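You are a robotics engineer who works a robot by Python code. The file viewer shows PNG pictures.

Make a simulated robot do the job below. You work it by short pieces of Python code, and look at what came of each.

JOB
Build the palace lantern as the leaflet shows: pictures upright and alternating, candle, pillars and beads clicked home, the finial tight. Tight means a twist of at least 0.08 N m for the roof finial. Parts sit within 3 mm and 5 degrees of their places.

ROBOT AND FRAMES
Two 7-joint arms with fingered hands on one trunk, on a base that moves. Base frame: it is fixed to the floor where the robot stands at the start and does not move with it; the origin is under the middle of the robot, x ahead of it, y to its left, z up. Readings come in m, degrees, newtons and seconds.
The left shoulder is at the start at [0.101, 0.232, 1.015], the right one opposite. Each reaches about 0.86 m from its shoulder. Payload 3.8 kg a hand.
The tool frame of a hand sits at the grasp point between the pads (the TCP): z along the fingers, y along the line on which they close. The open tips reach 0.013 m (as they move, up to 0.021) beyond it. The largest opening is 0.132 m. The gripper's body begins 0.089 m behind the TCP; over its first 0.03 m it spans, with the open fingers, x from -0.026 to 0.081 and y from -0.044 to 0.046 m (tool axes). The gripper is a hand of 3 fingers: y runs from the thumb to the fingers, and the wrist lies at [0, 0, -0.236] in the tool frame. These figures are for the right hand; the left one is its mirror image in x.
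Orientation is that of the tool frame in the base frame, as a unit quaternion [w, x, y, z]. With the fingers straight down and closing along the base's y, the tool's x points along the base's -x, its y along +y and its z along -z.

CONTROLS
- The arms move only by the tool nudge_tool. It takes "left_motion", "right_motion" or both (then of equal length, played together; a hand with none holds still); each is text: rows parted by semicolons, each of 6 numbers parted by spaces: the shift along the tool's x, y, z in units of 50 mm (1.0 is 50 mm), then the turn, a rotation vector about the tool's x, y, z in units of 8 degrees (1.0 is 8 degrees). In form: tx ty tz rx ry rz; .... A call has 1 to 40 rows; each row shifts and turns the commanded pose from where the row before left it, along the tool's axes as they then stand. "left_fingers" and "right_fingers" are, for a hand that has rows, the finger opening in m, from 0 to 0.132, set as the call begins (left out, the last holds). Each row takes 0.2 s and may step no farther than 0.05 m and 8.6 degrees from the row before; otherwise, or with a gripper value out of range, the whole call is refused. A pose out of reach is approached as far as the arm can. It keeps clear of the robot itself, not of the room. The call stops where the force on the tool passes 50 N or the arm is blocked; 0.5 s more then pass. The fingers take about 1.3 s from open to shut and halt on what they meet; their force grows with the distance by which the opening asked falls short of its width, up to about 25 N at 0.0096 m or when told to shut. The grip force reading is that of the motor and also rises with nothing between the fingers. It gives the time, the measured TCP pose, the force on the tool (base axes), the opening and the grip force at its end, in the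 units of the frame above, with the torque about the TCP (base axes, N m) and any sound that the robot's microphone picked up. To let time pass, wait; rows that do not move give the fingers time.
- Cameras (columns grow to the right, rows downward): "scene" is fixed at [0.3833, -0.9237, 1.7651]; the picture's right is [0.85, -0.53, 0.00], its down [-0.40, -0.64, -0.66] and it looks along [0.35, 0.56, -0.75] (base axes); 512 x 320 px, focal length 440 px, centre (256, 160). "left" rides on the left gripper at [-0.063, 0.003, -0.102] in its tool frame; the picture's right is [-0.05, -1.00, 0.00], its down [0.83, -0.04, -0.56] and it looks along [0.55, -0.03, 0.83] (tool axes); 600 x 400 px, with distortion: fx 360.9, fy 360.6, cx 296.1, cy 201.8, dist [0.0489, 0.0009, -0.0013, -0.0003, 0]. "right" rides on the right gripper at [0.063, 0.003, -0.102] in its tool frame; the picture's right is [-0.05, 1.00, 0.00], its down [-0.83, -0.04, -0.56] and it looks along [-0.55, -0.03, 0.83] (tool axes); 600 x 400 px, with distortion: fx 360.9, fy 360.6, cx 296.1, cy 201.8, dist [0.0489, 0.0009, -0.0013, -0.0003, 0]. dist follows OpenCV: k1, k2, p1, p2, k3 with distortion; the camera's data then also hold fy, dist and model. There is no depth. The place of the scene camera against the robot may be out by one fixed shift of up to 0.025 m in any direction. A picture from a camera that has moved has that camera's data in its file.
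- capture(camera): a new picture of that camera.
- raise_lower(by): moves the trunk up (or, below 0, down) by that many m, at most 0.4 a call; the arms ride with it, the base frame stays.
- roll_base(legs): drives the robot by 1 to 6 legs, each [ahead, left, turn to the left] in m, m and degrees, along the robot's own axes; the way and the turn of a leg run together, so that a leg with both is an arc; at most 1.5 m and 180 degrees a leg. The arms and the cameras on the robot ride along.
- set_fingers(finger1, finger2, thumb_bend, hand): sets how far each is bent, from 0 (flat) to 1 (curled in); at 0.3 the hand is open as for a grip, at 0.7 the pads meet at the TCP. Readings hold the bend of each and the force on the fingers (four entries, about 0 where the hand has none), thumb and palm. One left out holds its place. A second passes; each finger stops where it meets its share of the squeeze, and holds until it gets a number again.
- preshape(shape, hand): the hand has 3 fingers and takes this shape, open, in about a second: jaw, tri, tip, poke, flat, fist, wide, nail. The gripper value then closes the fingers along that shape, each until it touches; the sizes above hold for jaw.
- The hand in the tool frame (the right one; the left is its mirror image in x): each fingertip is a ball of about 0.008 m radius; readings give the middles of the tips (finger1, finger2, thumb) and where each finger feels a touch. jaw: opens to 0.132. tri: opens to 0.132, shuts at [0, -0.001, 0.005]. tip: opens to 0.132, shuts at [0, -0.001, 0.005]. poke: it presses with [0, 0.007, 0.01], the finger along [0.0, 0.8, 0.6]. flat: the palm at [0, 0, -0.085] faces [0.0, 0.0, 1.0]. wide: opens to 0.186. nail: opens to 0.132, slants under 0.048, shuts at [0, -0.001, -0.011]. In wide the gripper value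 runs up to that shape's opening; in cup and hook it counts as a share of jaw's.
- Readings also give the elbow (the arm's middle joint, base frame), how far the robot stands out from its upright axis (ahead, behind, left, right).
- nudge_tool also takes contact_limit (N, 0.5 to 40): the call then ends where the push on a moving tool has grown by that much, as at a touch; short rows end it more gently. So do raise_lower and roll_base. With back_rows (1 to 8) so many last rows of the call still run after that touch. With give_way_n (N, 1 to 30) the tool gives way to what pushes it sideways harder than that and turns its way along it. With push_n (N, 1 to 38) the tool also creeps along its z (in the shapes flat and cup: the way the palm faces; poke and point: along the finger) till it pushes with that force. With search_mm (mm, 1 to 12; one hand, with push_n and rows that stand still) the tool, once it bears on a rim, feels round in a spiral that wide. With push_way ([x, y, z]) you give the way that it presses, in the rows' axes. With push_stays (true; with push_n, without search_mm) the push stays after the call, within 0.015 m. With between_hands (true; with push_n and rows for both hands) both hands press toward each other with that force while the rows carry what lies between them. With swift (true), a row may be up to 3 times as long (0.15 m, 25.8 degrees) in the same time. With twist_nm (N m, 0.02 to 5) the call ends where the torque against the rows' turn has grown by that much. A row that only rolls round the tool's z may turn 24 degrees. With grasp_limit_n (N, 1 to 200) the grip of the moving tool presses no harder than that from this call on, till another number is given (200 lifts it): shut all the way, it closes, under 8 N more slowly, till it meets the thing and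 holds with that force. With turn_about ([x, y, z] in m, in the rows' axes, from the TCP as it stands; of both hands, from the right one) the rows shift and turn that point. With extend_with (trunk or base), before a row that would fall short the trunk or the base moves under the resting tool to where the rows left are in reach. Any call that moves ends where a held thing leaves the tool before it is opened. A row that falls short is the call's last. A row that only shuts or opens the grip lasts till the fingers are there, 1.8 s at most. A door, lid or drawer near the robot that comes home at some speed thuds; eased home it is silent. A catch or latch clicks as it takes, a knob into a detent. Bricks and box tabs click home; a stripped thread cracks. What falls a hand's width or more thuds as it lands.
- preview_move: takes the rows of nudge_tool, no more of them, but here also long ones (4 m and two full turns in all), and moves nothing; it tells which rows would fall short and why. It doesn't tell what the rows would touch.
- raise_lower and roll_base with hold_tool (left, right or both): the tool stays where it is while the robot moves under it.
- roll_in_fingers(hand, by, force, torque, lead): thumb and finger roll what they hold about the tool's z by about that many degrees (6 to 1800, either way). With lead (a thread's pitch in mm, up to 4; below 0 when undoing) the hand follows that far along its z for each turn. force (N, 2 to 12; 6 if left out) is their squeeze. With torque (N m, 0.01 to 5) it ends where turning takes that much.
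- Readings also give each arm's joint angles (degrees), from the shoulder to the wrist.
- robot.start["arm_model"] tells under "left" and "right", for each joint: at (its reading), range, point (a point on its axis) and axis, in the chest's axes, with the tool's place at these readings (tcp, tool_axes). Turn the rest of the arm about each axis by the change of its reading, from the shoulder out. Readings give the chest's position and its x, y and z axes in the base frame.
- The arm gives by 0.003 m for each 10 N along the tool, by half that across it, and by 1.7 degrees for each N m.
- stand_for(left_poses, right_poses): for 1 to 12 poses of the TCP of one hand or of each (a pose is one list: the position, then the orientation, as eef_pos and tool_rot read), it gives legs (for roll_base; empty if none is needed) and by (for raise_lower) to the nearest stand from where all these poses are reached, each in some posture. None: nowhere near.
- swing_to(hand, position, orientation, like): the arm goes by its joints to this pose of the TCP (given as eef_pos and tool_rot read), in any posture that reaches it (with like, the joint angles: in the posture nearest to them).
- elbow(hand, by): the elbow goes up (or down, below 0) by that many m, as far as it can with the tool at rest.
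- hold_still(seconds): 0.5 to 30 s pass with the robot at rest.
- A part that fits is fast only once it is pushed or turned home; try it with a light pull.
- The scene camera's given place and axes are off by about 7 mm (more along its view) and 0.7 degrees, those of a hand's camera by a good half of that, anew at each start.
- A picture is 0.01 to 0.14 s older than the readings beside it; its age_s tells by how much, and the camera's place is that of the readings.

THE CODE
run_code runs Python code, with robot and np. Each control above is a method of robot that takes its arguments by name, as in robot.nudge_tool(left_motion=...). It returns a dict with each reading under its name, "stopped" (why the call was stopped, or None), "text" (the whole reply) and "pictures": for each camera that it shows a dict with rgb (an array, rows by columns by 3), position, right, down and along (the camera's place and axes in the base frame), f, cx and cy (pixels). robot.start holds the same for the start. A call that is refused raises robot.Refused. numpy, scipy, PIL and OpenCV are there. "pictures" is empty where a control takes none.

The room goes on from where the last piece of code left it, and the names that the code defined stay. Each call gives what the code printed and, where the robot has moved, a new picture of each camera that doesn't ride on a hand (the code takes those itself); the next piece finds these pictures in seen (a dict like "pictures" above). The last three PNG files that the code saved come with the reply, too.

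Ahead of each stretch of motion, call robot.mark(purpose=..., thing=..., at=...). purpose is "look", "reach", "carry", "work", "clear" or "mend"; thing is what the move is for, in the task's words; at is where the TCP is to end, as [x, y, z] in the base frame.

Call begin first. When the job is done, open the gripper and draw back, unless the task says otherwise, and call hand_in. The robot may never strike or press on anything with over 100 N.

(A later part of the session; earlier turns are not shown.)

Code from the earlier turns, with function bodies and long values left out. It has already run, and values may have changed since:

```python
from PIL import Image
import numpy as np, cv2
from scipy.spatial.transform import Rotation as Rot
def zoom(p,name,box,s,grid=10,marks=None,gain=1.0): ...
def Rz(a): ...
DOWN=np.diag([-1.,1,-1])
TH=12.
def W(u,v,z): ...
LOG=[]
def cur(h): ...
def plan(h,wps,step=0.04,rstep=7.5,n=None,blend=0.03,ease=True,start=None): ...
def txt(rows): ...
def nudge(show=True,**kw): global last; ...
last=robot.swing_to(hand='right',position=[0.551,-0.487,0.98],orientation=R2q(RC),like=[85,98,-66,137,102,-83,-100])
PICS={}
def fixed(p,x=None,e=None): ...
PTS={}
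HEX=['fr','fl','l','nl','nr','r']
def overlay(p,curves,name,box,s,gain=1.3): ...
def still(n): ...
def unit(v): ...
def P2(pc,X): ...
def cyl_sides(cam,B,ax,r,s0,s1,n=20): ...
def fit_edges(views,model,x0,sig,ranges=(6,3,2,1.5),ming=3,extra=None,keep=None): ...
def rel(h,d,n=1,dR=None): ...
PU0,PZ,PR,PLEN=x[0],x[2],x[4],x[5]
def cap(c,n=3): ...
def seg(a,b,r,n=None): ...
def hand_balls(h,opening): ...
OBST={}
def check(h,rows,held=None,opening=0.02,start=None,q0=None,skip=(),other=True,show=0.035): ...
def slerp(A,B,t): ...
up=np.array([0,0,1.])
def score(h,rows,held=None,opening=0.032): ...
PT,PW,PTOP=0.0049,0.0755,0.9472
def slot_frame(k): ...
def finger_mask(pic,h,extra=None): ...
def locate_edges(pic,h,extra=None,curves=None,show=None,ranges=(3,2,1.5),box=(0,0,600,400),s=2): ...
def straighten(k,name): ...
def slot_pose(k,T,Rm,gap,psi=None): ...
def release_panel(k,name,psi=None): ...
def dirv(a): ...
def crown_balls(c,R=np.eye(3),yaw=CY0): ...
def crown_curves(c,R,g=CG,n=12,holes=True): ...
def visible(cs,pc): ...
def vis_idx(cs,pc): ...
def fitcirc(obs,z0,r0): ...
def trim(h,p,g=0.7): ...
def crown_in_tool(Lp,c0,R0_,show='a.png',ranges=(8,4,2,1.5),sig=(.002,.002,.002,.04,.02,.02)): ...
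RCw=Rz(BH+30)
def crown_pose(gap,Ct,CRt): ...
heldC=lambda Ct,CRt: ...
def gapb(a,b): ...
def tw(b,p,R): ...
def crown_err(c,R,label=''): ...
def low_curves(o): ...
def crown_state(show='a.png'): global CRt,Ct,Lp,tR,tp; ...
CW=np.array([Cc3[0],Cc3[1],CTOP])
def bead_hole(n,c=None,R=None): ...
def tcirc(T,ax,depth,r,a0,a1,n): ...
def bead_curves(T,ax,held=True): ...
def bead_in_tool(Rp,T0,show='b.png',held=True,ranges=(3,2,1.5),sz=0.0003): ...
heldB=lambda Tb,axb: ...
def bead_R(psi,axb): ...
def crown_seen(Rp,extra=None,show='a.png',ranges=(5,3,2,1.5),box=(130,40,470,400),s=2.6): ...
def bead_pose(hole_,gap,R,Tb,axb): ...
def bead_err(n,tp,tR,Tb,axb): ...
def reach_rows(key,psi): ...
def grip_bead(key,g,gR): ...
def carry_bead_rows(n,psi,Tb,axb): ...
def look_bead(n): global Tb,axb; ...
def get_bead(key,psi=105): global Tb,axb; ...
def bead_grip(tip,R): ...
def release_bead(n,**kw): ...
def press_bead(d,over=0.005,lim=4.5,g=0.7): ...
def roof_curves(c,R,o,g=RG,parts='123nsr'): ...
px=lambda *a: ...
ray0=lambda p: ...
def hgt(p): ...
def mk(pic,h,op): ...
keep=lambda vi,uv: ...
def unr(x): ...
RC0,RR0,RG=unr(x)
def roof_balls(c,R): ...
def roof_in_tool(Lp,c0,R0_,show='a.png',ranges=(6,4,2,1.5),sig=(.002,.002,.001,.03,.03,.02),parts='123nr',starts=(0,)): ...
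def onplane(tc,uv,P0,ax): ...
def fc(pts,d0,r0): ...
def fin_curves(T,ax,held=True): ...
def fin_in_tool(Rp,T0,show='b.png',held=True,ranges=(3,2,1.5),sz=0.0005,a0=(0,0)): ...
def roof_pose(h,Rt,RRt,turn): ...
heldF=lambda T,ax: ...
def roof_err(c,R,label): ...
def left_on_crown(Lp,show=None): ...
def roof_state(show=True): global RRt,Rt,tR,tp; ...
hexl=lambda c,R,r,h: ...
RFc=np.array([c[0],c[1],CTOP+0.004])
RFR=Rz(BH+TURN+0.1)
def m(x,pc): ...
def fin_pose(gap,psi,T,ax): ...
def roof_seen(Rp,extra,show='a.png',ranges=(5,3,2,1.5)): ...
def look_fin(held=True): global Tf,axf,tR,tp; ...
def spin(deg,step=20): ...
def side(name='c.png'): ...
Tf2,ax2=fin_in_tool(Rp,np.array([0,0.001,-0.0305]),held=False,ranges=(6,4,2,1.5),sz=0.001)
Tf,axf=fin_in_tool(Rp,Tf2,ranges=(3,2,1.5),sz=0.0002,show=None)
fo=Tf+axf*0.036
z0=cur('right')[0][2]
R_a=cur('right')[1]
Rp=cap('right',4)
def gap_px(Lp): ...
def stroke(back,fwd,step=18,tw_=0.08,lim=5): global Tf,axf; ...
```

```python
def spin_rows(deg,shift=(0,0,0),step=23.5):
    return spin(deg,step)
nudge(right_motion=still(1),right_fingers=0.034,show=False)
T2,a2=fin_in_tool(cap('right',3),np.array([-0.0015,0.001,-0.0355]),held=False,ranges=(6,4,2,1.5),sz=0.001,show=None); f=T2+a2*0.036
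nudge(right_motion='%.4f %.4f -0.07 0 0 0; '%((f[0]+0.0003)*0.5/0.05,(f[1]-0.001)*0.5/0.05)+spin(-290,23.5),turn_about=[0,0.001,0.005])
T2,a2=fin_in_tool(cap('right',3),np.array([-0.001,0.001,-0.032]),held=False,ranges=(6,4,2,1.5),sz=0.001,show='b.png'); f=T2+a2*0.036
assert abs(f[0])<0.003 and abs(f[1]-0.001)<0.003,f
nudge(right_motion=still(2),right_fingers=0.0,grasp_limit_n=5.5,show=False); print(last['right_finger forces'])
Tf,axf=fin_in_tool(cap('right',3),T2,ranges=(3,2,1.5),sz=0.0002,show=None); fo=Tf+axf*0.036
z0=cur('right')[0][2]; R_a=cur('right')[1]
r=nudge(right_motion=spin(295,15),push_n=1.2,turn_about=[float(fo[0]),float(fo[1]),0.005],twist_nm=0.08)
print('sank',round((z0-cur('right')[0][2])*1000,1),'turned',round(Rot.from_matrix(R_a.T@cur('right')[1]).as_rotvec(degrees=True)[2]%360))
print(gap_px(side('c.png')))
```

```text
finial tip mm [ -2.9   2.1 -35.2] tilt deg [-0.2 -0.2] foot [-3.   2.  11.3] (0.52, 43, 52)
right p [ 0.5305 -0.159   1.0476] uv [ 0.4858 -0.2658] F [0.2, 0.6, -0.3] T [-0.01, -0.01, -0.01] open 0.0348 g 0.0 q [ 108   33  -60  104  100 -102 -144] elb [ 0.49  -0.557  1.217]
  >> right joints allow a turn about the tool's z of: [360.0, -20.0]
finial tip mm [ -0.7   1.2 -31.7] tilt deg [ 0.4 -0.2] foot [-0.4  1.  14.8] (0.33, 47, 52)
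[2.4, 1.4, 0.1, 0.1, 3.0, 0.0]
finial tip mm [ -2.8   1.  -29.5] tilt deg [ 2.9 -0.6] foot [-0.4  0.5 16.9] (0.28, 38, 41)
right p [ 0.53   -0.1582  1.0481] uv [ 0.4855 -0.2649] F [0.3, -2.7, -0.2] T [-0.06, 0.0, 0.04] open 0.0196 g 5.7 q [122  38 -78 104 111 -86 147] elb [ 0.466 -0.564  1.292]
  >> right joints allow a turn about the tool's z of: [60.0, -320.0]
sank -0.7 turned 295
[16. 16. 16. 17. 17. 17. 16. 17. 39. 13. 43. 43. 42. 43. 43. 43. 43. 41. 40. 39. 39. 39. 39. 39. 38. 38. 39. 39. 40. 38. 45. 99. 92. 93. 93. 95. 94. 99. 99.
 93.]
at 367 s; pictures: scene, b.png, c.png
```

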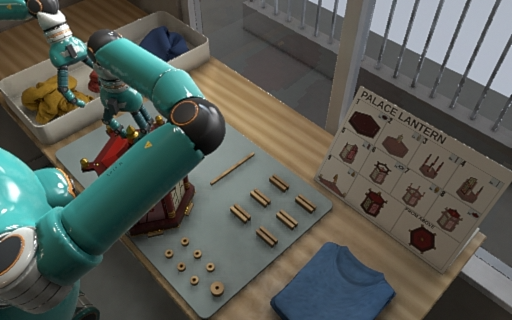

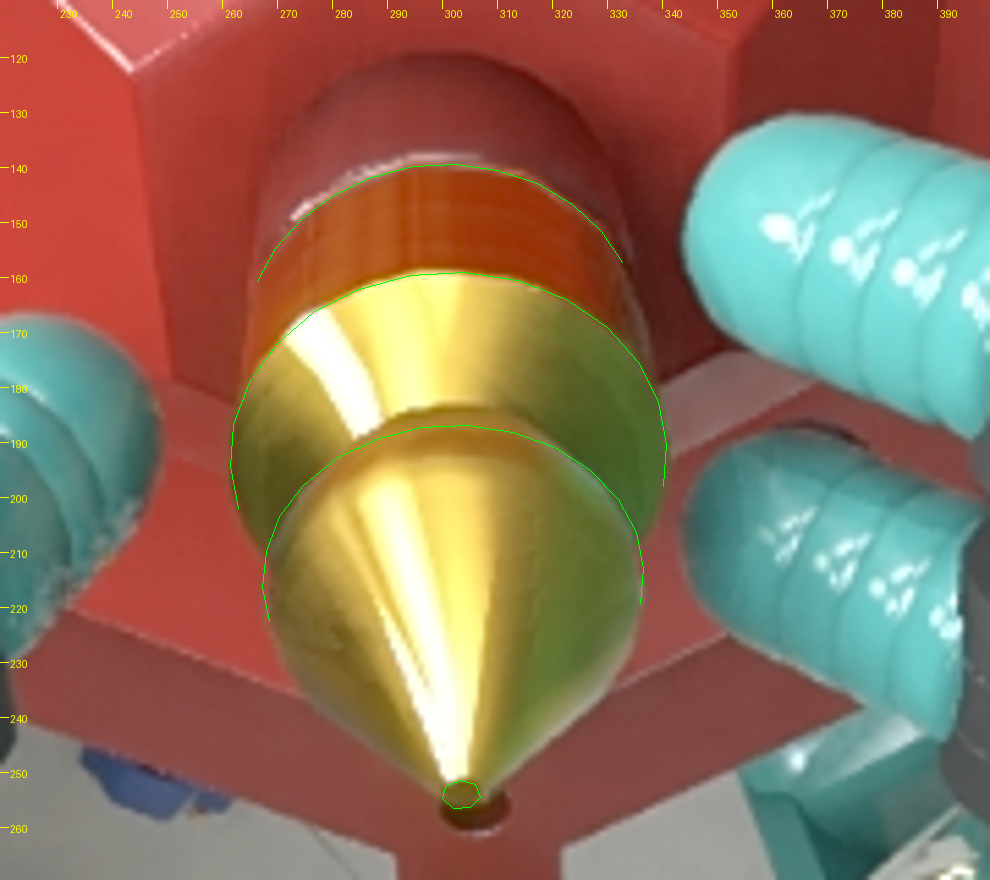

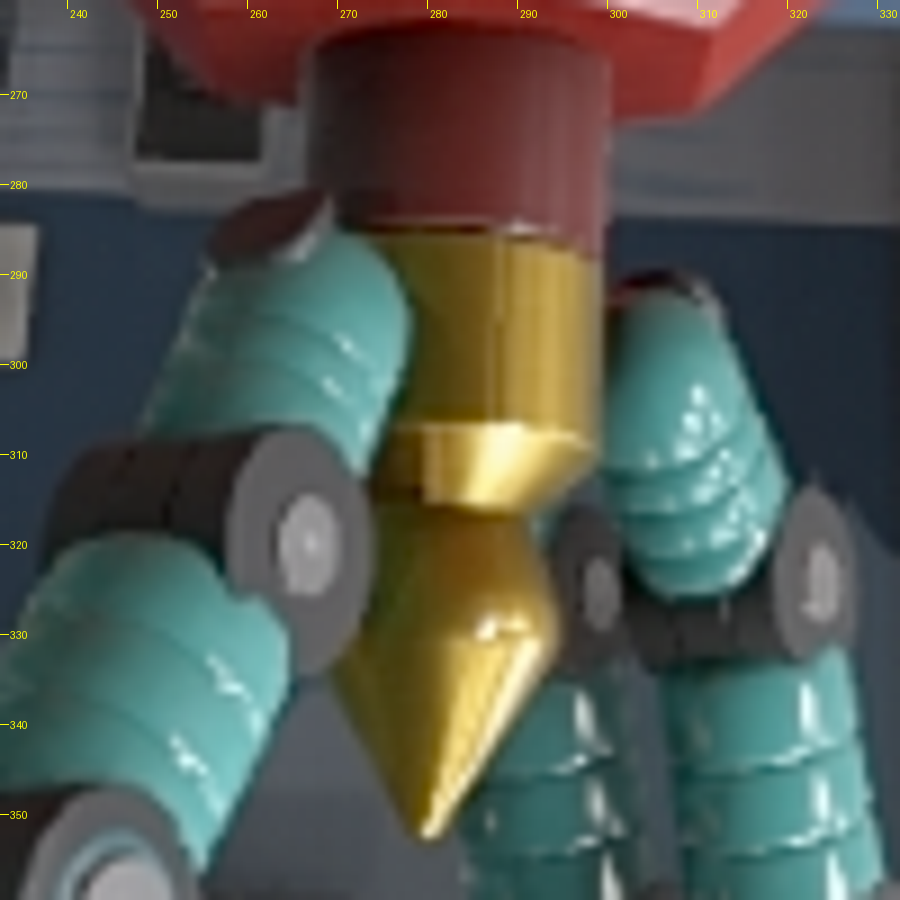

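```python
def torque(n=30):
    Ts=[];Fs=[]
    for _ in range(n):
        q_=robot.capture(camera='scene'); Ts.append(q_['right_wrist_torque']); Fs.append(q_['right_contact_force'])
    Ts=np.array(Ts); print('torque',Ts.mean(0).round(3),'sd',Ts.std(0).round(3),'F',np.mean(Fs,0).round(2),q_['right_finger forces'],q_['time_s']); return Ts.mean(0)
try: torque(20)
except Exception as e: print(e, robot.capture(camera='scene').keys())
Rp=cap('right',4); PICS['R60']=Rp; zoom(Rp,'a.png',(220,100,400,270),5.5,gain=1.4)
```

```text
'right_wrist_torque' dict_keys(['stopped', 'text', 'taken', 'pictures'])
at 367 s; pictures: a.png
```

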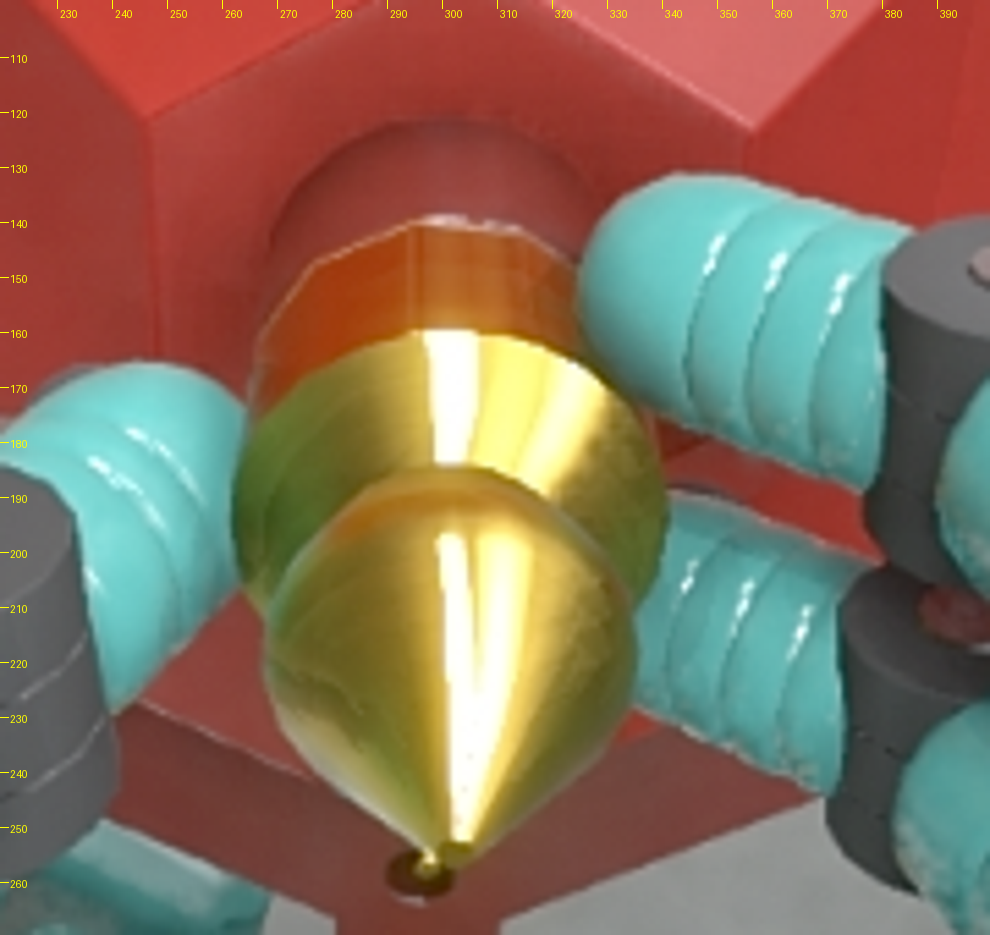

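```python
nudge(right_motion=still(1),right_fingers=0.034,show=False)
nudge(right_motion=spin(-210,23.5),turn_about=[0,0.001,0.005])
T2,a2=fin_in_tool(cap('right',3),np.array([-0.001,0.001,-0.0315]),held=False,ranges=(6,4,2,1.5),sz=0.001,show=None); f=T2+a2*0.036
assert abs(f[0])<0.003 and abs(f[1]-0.001)<0.003,f
nudge(right_motion=still(2),right_fingers=0.0,grasp_limit_n=6.5); print(last['right_finger forces'])
Rp=cap('right',4); zoom(Rp,'a.png',(220,100,400,270),5.5,gain=1.4); fo=f
z0=cur('right')[0][2]; R_a=cur('right')[1]
r=nudge(right_motion=spin(200,8),push_n=1.5,turn_about=[float(fo[0]),float(fo[1]),0.005],twist_nm=0.09)
print('sank',round((z0-cur('right')[0][2])*1000,1),'turned',round(Rot.from_matrix(R_a.T@cur('right')[1]).as_rotvec(degrees=True)[2]%360),last['right_finger forces'])
print(gap_px(side('c.png'))); Rp=cap('right',4); zoom(Rp,'b.png',(220,100,400,270),5.5,gain=1.4)
```

```text
right p [ 0.5297 -0.1572  1.0478] uv [ 0.4854 -0.2639] F [-0.1, 0.9, 0.6] T [-0.02, 0.0, 0.01] open 0.0338 g 0.1 q [111  34 -64 104 103 -99 -60] elb [ 0.488 -0.557  1.231]
  >> right joints allow a turn about the tool's z of: [270.0, -110.0]
finial tip mm [  0.2  -0.7 -30.9] tilt deg [ 0.4 -0.2] foot [ 0.5 -0.8 15.6] (0.3, 44, 52)
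right p [ 0.5312 -0.1584  1.0491] uv [ 0.4867 -0.2654] F [0.5, 0.5, -0.2] T [-0.02, 0.03, -0.01] open 0.021 g 6.1 q [111  34 -64 104 103 -99 -60] elb [ 0.483 -0.558  1.233]
  >> right joints allow a turn about the tool's z of: [270.0, -110.0]
[2.8, 2.2, 0.0, 0.1, 5.5, 0.1]
STOPPED stopped in row 12 (right hand): the torque grew by the amount asked; the commanded pose is now the measured one
right p [ 0.5325 -0.1592  1.0465] uv [ 0.4878 -0.2664] F [-0.4, -3.3, 0.7] T [-0.02, 0.03, 0.06] open 0.02 g 6.8 q [114  36 -69 104 105 -94  28] elb [ 0.477 -0.562  1.255]
  >> right joints allow a turn about the tool's z of: [150.0, -200.0] | stopped in row 12 (right hand): the torque grew by the amount asked; the commanded pose is now the measured one
sank 2.6 turned 89 [3.9, 2.4, 0.0, 0.0, 6.2, 0.0]
[10. 10. 10. 11. 12. 12. 20. 23. 32. 64. 63. 69. 78. 68. 65. 72. 64. 57. 58. 57. 50. 50. 48. 27. 24. 26. 31. 32. 33. 34. 35. 36. 37. 38. 39. 47. 42. 48. 61.
 45.]
at 374 s; pictures: scene, a.png, c.png, b.png
```

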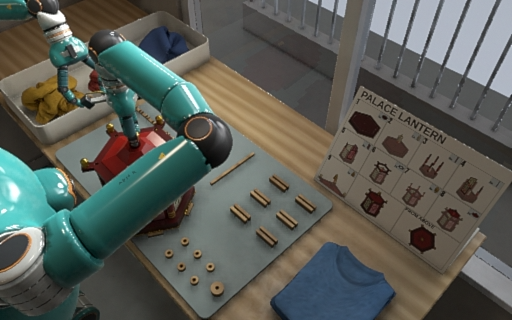

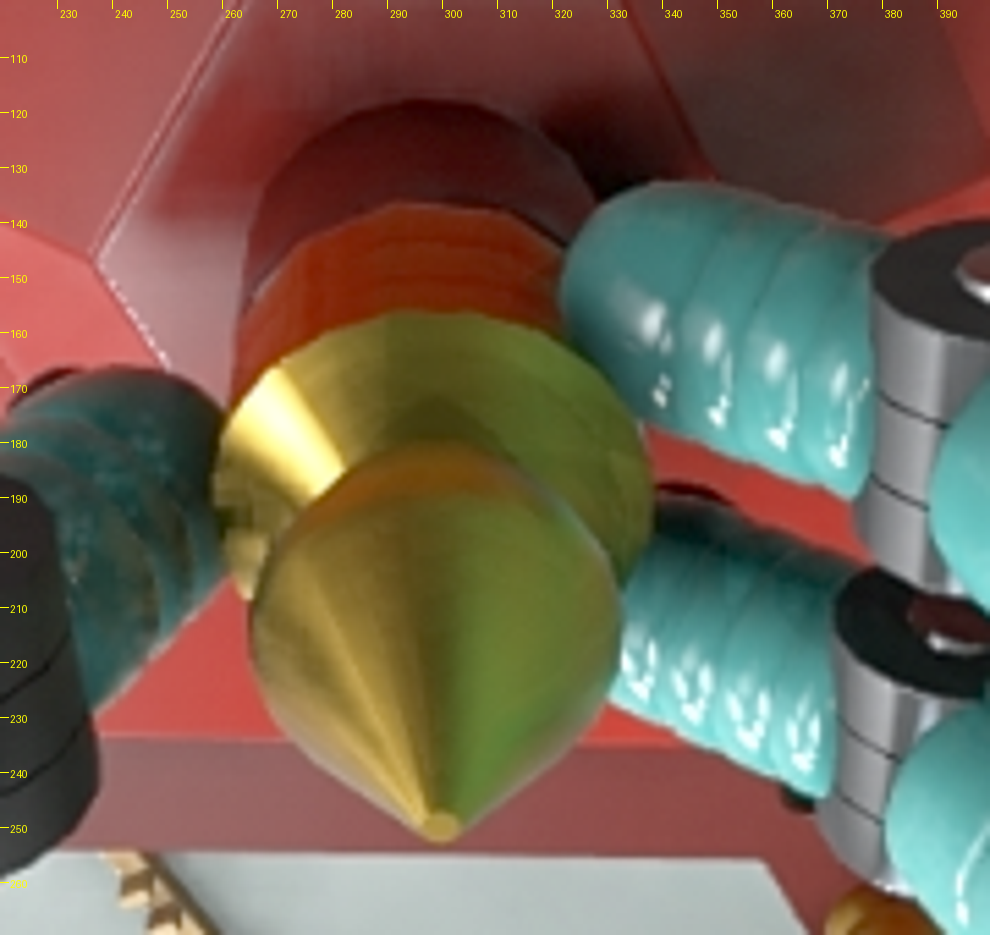

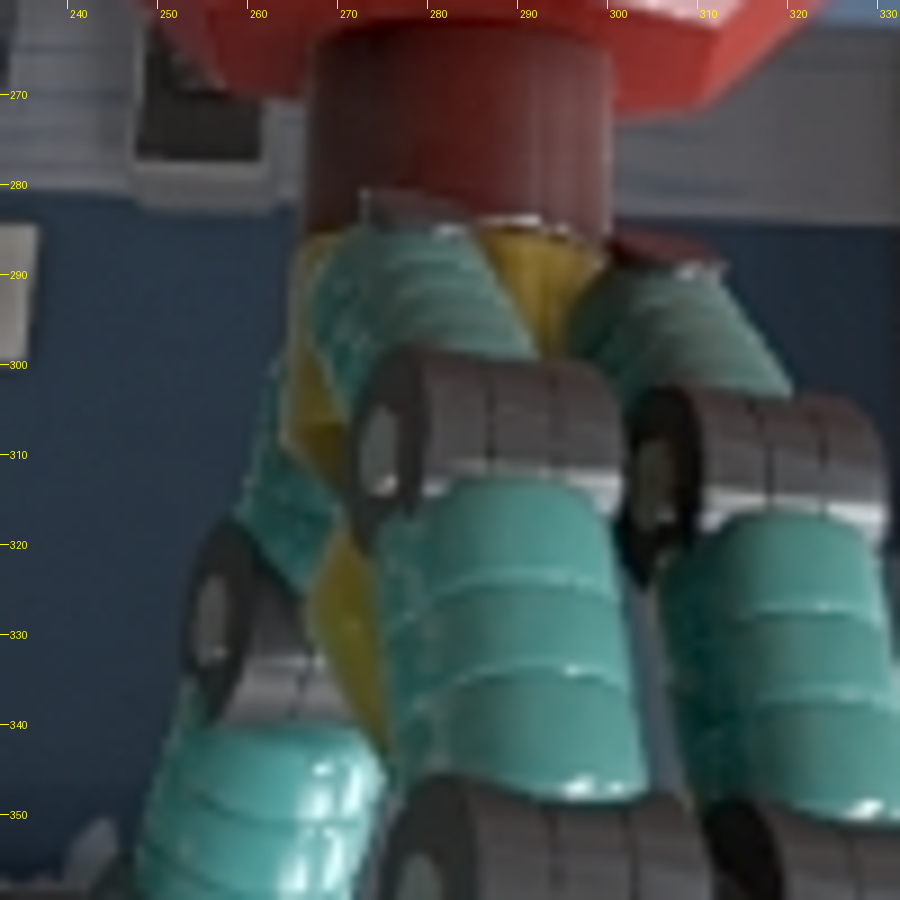

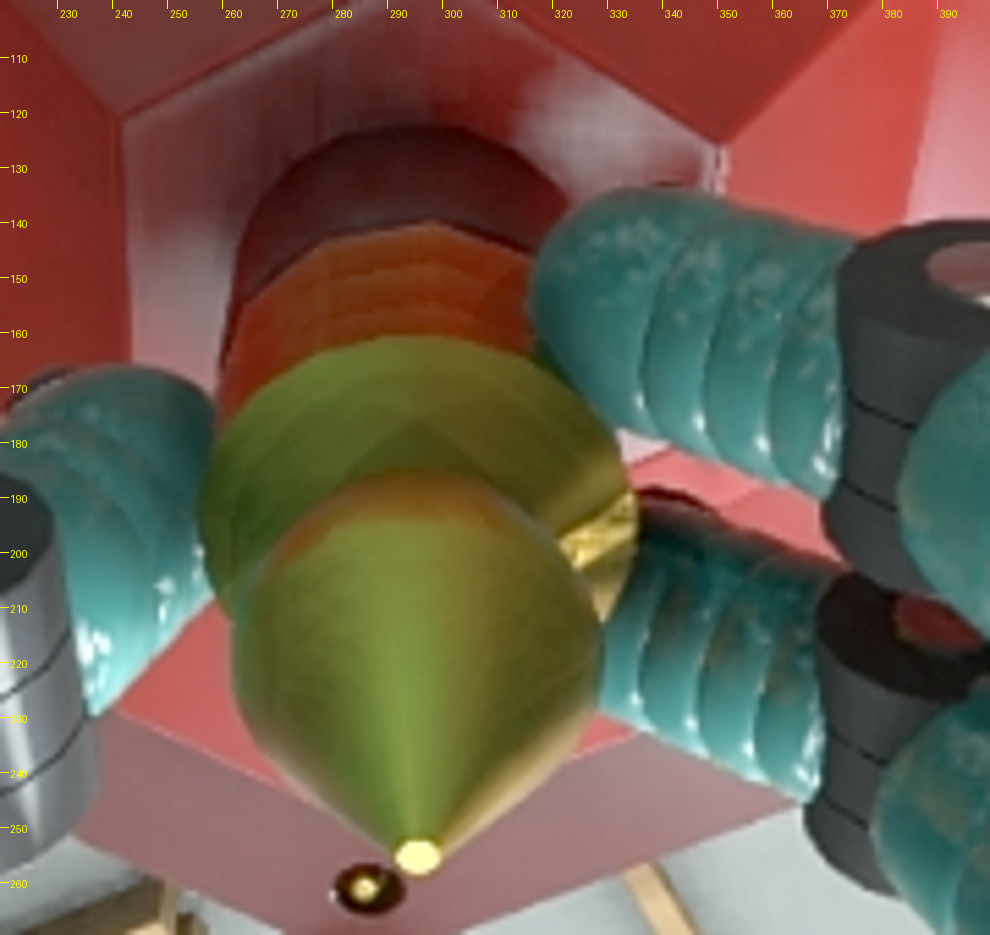

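```python
r=nudge(right_motion=txt(rel('right',[0,-0.0005,0],1))+'; '+still(2),right_fingers=0.0,grasp_limit_n=10); print(last['right_finger forces'])
R_a=cur('right')[1]; T_a=last['right_wrist_torque'][2]
r=nudge(right_motion=spin(16,2),turn_about=[0.0,0.0,0.005],twist_nm=float(max(0.04,0.125-max(T_a,0))))
print('turned',round(Rot.from_matrix(R_a.T@cur('right')[1]).as_rotvec(degrees=True)[2],1),last['right_finger forces'])
Rp=cap('right',4); zoom(Rp,'b.png',(220,100,400,270),5.5,gain=1.4)
```

```text
right p [ 0.5323 -0.1595  1.0465] uv [ 0.4875 -0.2667] F [-0.2, -2.2, 0.0] T [0.02, 0.01, 0.08] open 0.0197 g 9.4 q [114  36 -69 104 105 -94  28] elb [ 0.477 -0.562  1.255]
  >> right joints allow a turn about the tool's z of: [150.0, -200.0]
[6.1, 4.2, 0.0, 0.0, 9.3, 0.0]
STOPPED stopped in row 3 (right hand): the torque grew by the amount asked; the commanded pose is now the measured one
right p [ 0.5324 -0.1596  1.0467] uv [ 0.4876 -0.2668] F [-0.5, -0.4, -0.1] T [0.02, -0.03, 0.05] open 0.0194 g 10.0 q [114  36 -69 104 105 -94  30] elb [ 0.482 -0.564  1.252]
  >> right joints allow a turn about the tool's z of: [180.0, -200.0] | stopped in row 3 (right hand): the torque grew by the amount asked; the commanded pose is now the measured one
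turned 1.7 [6.3, 4.2, 0.0, 0.0, 9.1, 0.0]
at 376 s; pictures: scene, b.png
```

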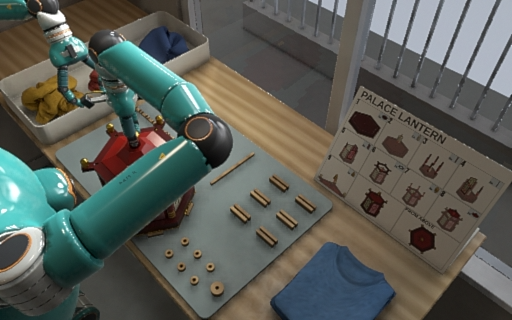

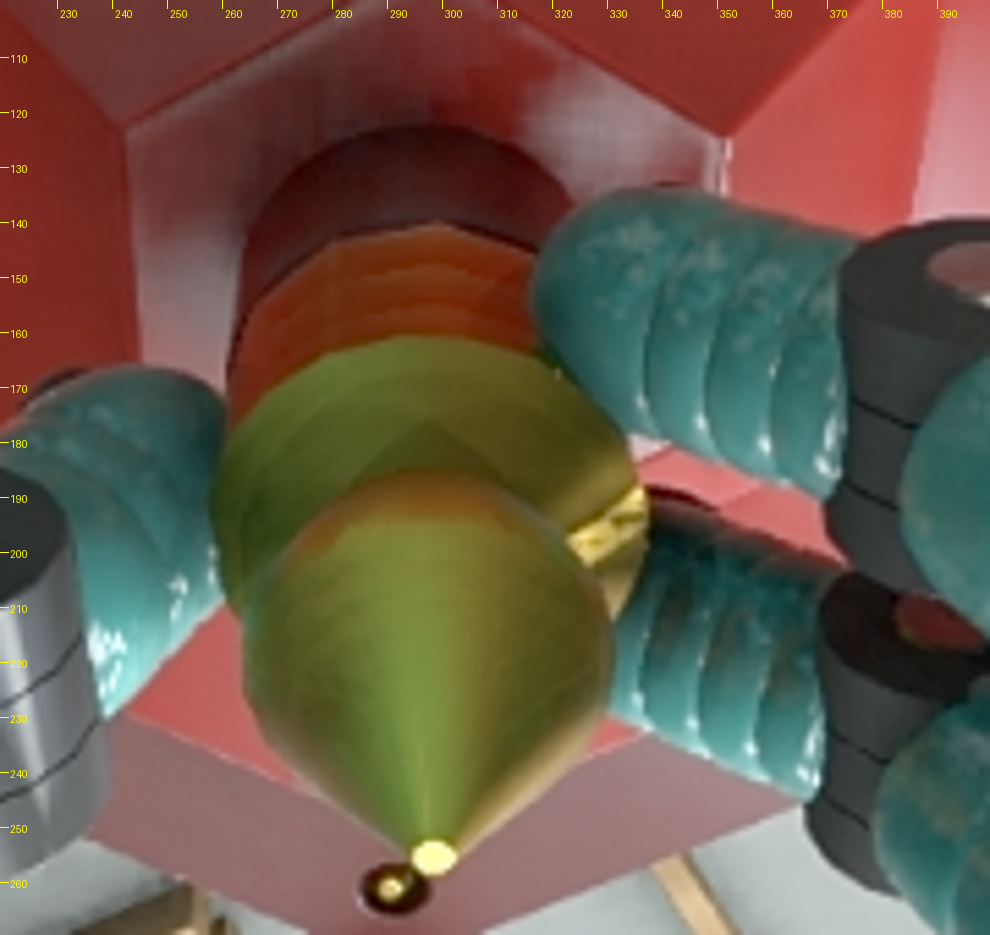

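```python
fz=np.array([r_['right_wrist_torque'][2] for kw,r_ in LOG[:-22] if 'right_wrist_torque' in r_]); print('free z torque mean/sd',fz.mean().round(4),fz.std().round(4),len(fz))
R_a=cur('right')[1]; Rp0=Rp
r=nudge(right_motion=still(1)+'; '+spin(36,3),right_fingers=0.0,grasp_limit_n=12.5,turn_about=[0.0,0.0,0.005],twist_nm=0.085)
print('turned',round(Rot.from_matrix(R_a.T@cur('right')[1]).as_rotvec(degrees=True)[2],1),last['right_finger forces'])
h_=robot.hold_still(seconds=1.0); print([l for l in h_['text'].split('\n') if l.startswith('right') and ('orque' in l or 'force' in l)])
Rp=cap('right',4); zoom(Rp,'b.png',(220,100,400,270),5.5,gain=1.4)
```

```text
free z torque mean/sd 0.0001 0.0192 151
STOPPED stopped in row 8 (right hand): the torque grew by the amount asked; the commanded pose is now the measured one
right p [ 0.5309 -0.1598  1.0475] uv [ 0.4861 -0.2667] F [0.4, -2.0, 0.0] T [0.01, 0.0, 0.14] open 0.019 g 12.2 q [115  37 -69 104 106 -94  44] elb [ 0.479 -0.566  1.255]
  >> right joints allow a turn about the tool's z of: [170.0, -220.0] | stopped in row 8 (right hand): the torque grew by the amount asked; the commanded pose is now the measured one
turned 14.5 [8.2, 5.0, 0.1, 0.0, 11.2, 0.0]
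['right_contact_force: [0.6, -1.5, 0.3]', 'right_mean force: [0.05, -1.41, -0.02]', 'right_wrist_torque: [0.01, -0.01, 0.11]', 'right_grasp_force: 12.3', 'right_finger forces: [8.1, 5.2, 0.0, 0.0, 11.3, 0.0]']
at 380 s; pictures: scene, b.png
```

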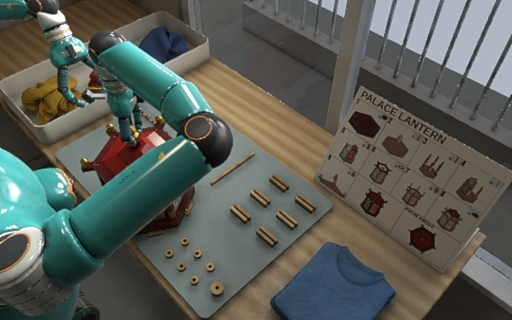

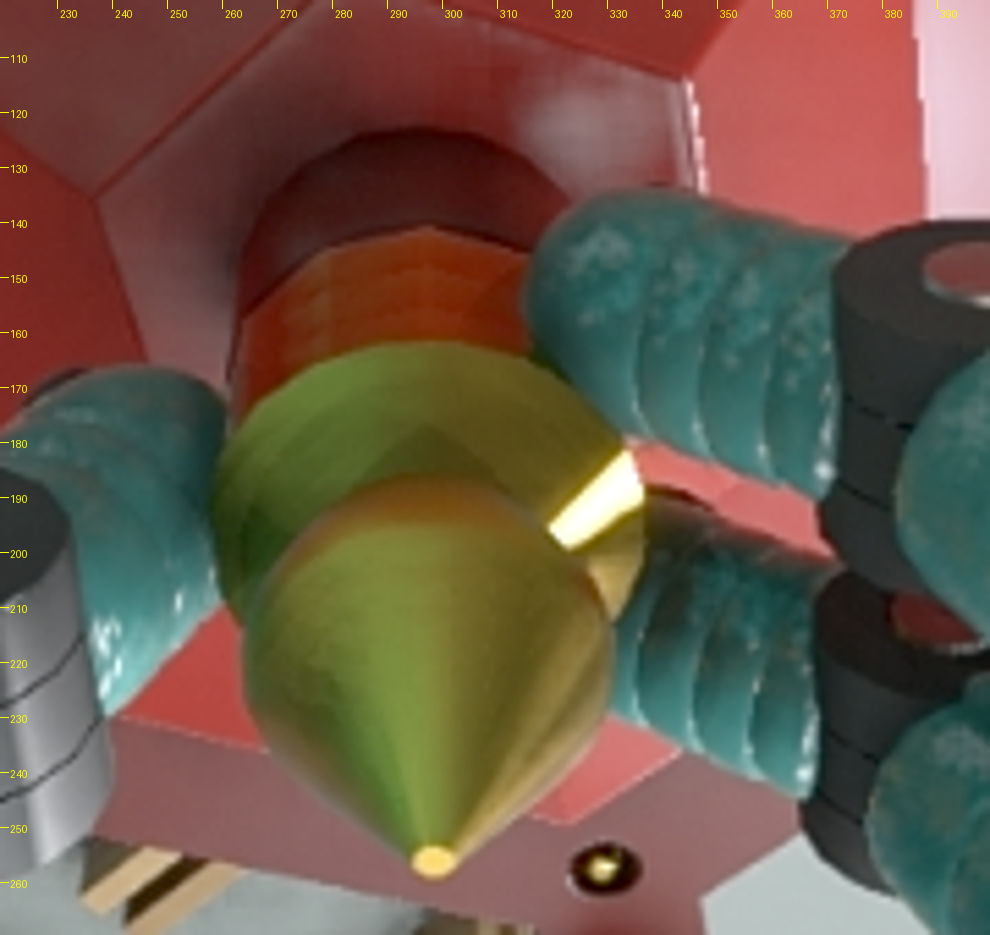

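```python
last=dict(last); pR,RR=cur('right'); Rend=Rz(TH+80)@DOWN; end=W(0.465,-0.515,1.07)
robot.mark(purpose='clear',thing='finial',at=end.tolist())
r=nudge(right_motion=still(1),right_fingers=0.055)
pR,RR=cur('right'); OBST['finial']=np.r_[seg(RFc+up*0.06,RFc+up*0.066,0.0145),seg(RFc+up*0.08,RFc+up*0.093,0.011)]
rows=plan('right',[(pR+up*0.075,RR),(W(0.475,-0.40,1.12),slerp(RR,Rend,0.55)),(end,Rend)],blend=0.022)
check('right',rows,opening=0.055); pv=robot.preview_move(right_motion=txt(rows))['text'].split('\n')[0]; print(pv); assert pv.startswith('every'); assert score('right',rows,opening=0.055)['clr']>=5
r=nudge(right_motion=txt(rows))
Rp=cap('right',6); Lp=cap('left',6); PICS['R70']=Rp; PICS['L70']=Lp
Image.fromarray(Rp['rgb']).resize((1320,880),Image.BICUBIC).save('a.png'); Image.fromarray(Lp['rgb']).resize((1320,880),Image.BICUBIC).save('b.png')
S=cap('scene',8); zoom(S,'c.png',(60,100,220,250),6,gain=1.4)
```

```text
right p [ 0.5308 -0.1593  1.0475] uv [ 0.4861 -0.2662] F [0.7, -0.3, 0.1] T [0.01, 0.01, 0.01] open 0.0548 g 0.1 q [115  37 -69 104 106 -94  44] elb [ 0.479 -0.566  1.256]
  >> right joints allow a turn about the tool's z of: [170.0, -220.0]
20 rows; clear mm: {'hand-roof': (21, 1), 'hand-finial': (12, 1)} | q [  91.   78.  -45.  127.  112. -104.  -95.] elb [ 0.364 -0.784  1.222] ikerr 0.0
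every row is in reach
right p [ 0.5642 -0.4065  1.0688] uv [ 0.4674 -0.5149] F [-1.1, -0.1, -0.4] T [0.02, 0.0, 0.0] open 0.0549 g 0.1 q [  92   79  -47  127  112 -103  -96] elb [ 0.361 -0.789  1.225]
  >> right joints allow a turn about the tool's z of: [270.0, -80.0]
at 385 s; pictures: scene, a.png, b.png, c.png
```

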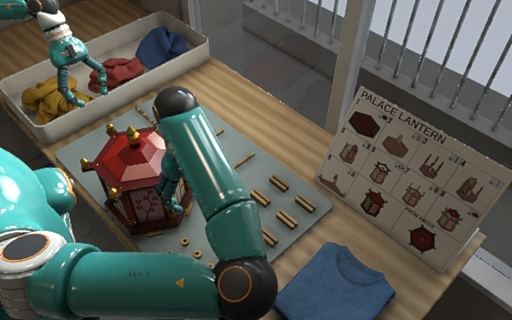

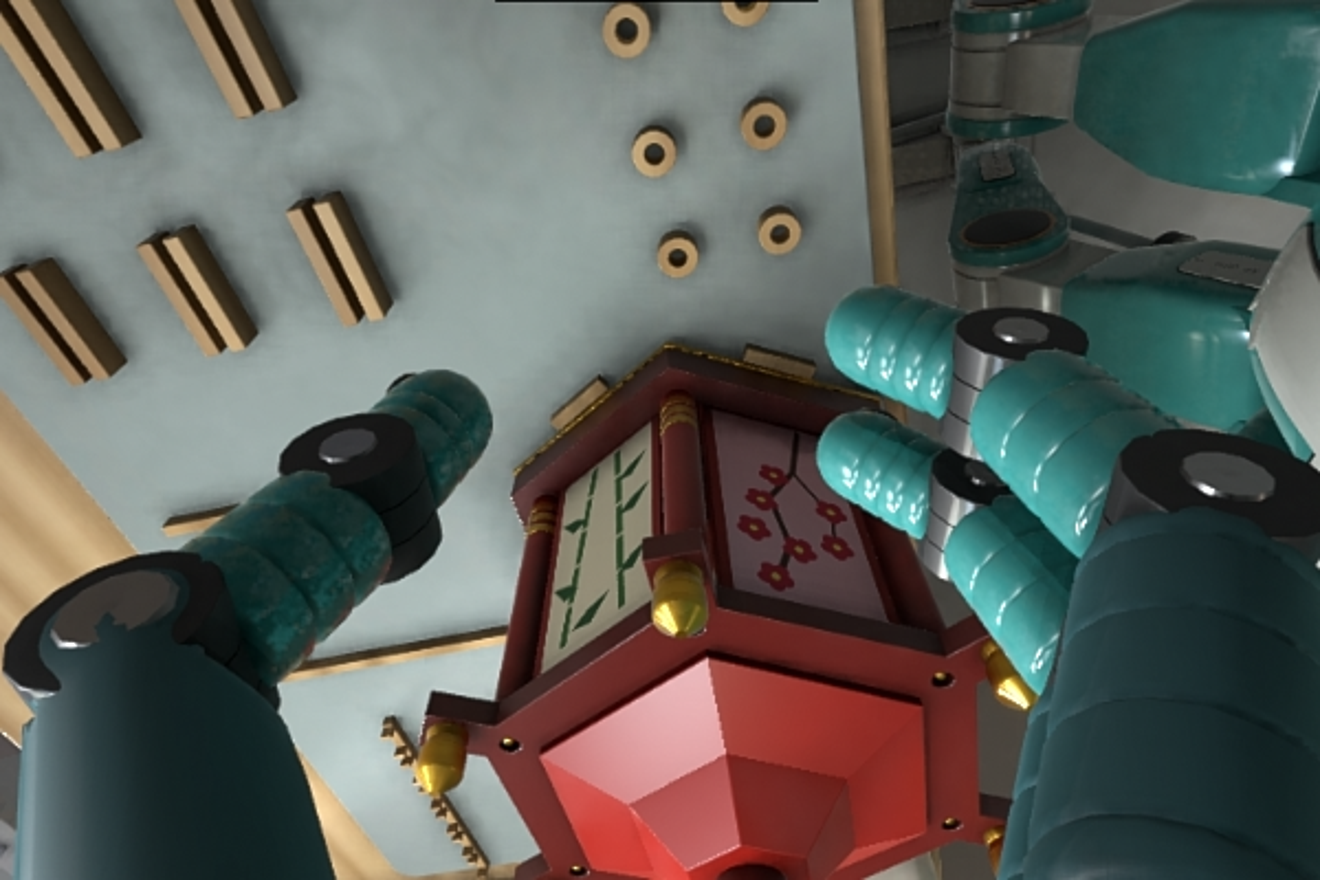

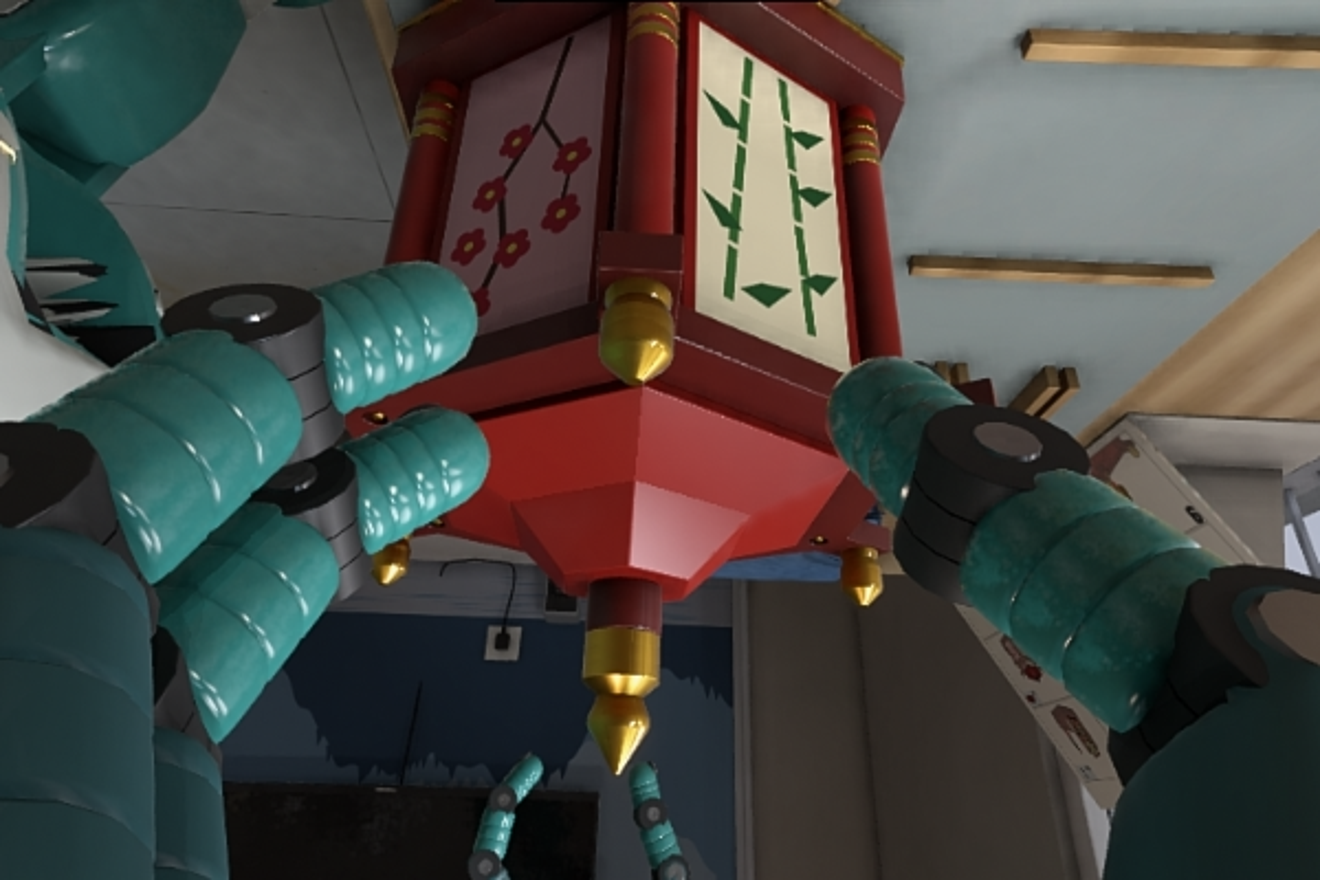

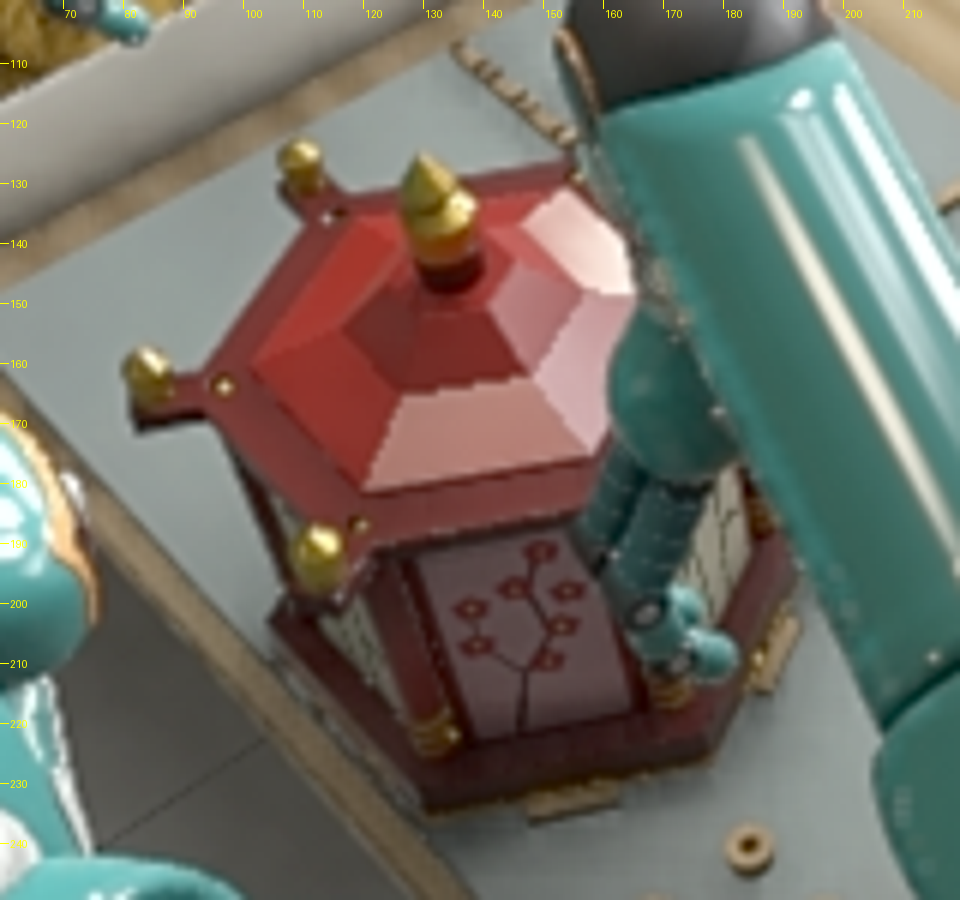

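```python
print([(round(r_['time_s']),l) for kw,r_ in LOG for l in r_['text'].split('\n') if l.startswith('heard')])
def lean(pic,h,ks,name):
    def cvs(o):
        cs=[]
        for k_ in HEX:
            if (PTS[k_]-CW)[:2]@unit((o-CW)[:2])>0.03: cs+=cyl_sides(o,PTS[k_],up,PR,0.03,0.09,8)
        return cs+visible(crown_curves(CW,RCw,holes=True),fixed(pic))
    pc=locate_edges(pic,h,None,curves=cvs); out=[]; mask=finger_mask(pic,h)
    keep=lambda vi,uv: mask[np.clip(uv[:,1],0,399).astype(int),np.clip(uv[:,0],0,599).astype(int)]==0
    for k_ in ks:
        c,n=slot_frame(k_); t=np.cross(up,n)
        def m(x,pc):
            return [np.array([c+up*z+n*(PT/2+x[0]*(z+0.017))+t*(x[1]+s*x[2]) for z in np.linspace(0.01,0.115,20)]) for s in (1,-1)]
        res=[fit_edges([pc],m,[a,0,0.0325],[.04,.001,.002],ranges=(4,2,1.5),keep=keep,ming=4) for a in np.radians([0,-2,2])]
        x,sd,q=max(res,key=lambda r:r[2][1]-5*r[2][0]); print('panel',k_,'lean out %.1f +- %.1f deg, along %.1f, half width %.1f'%(np.degrees(x[0]),np.degrees(sd[0]),x[1]*1000,x[2]*1000),q)
        out+=[(P2(pc,c_),(0,255,0)) for c_ in m(x,pc)]
    out+=[(P2(pc,c_),(0,255,255)) for c_ in visible(roof_curves(RFc,RFR,pc['position'],RG,'1'),pc)]
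    return pc,out
pc,o=lean(Rp,'right',[4,5],'a.png'); overlay(Rp,o,'a.png',(180,150,480,400),4,gain=1.5)
pc,o=lean(Lp,'left',[1,2],'b.png'); overlay(Lp,o,'b.png',(150,0,450,360),3.3,gain=1.5)
for h in ('left','right'):
    hb_=tw(hand_balls(h,last[h+'_opening']),*cur(h)); print(h,'clear of lantern mm',round(gapb(hb_,np.concatenate(list(v for k_,v in OBST.items() if k_!='box')))*1000))
```

```text
[(23, 'heard: snap'), (27, 'heard: pop'), (33, 'heard: snap'), (48, 'heard: snap'), (64, 'heard: snap'), (80, 'heard: snap'), (95, 'heard: snap'), (111, 'heard: snap'), (127, 'heard: snap'), (241, 'heard: snap'), (253, 'heard: snap'), (267, 'heard: snap'), (280, 'heard: snap'), (295, 'heard: snap'), (309, 'heard: snap')]
located [-0.3 -0.4  0.1 -0.8  0.   0.5] (0.35, 148, 198)
panel 4 lean out 0.0 +- 0.4 deg, along 0.1, half width 32.8 (0.05, 29, 29)
panel 5 lean out 0.1 +- 0.2 deg, along 0.1, half width 32.6 (0.06, 37, 38)
located [ 1.3  1.1 -1.9  0.3  2.1  0.3] (0.52, 136, 196)
panel 1 lean out -0.1 +- 0.2 deg, along -1.3, half width 32.7 (0.11, 40, 40)
panel 2 lean out 0.1 +- 0.2 deg, along -0.4, half width 33.0 (0.06, 34, 34)
left clear of lantern mm 68
right clear of lantern mm 119
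at 385 s; pictures: a.png, b.png
```

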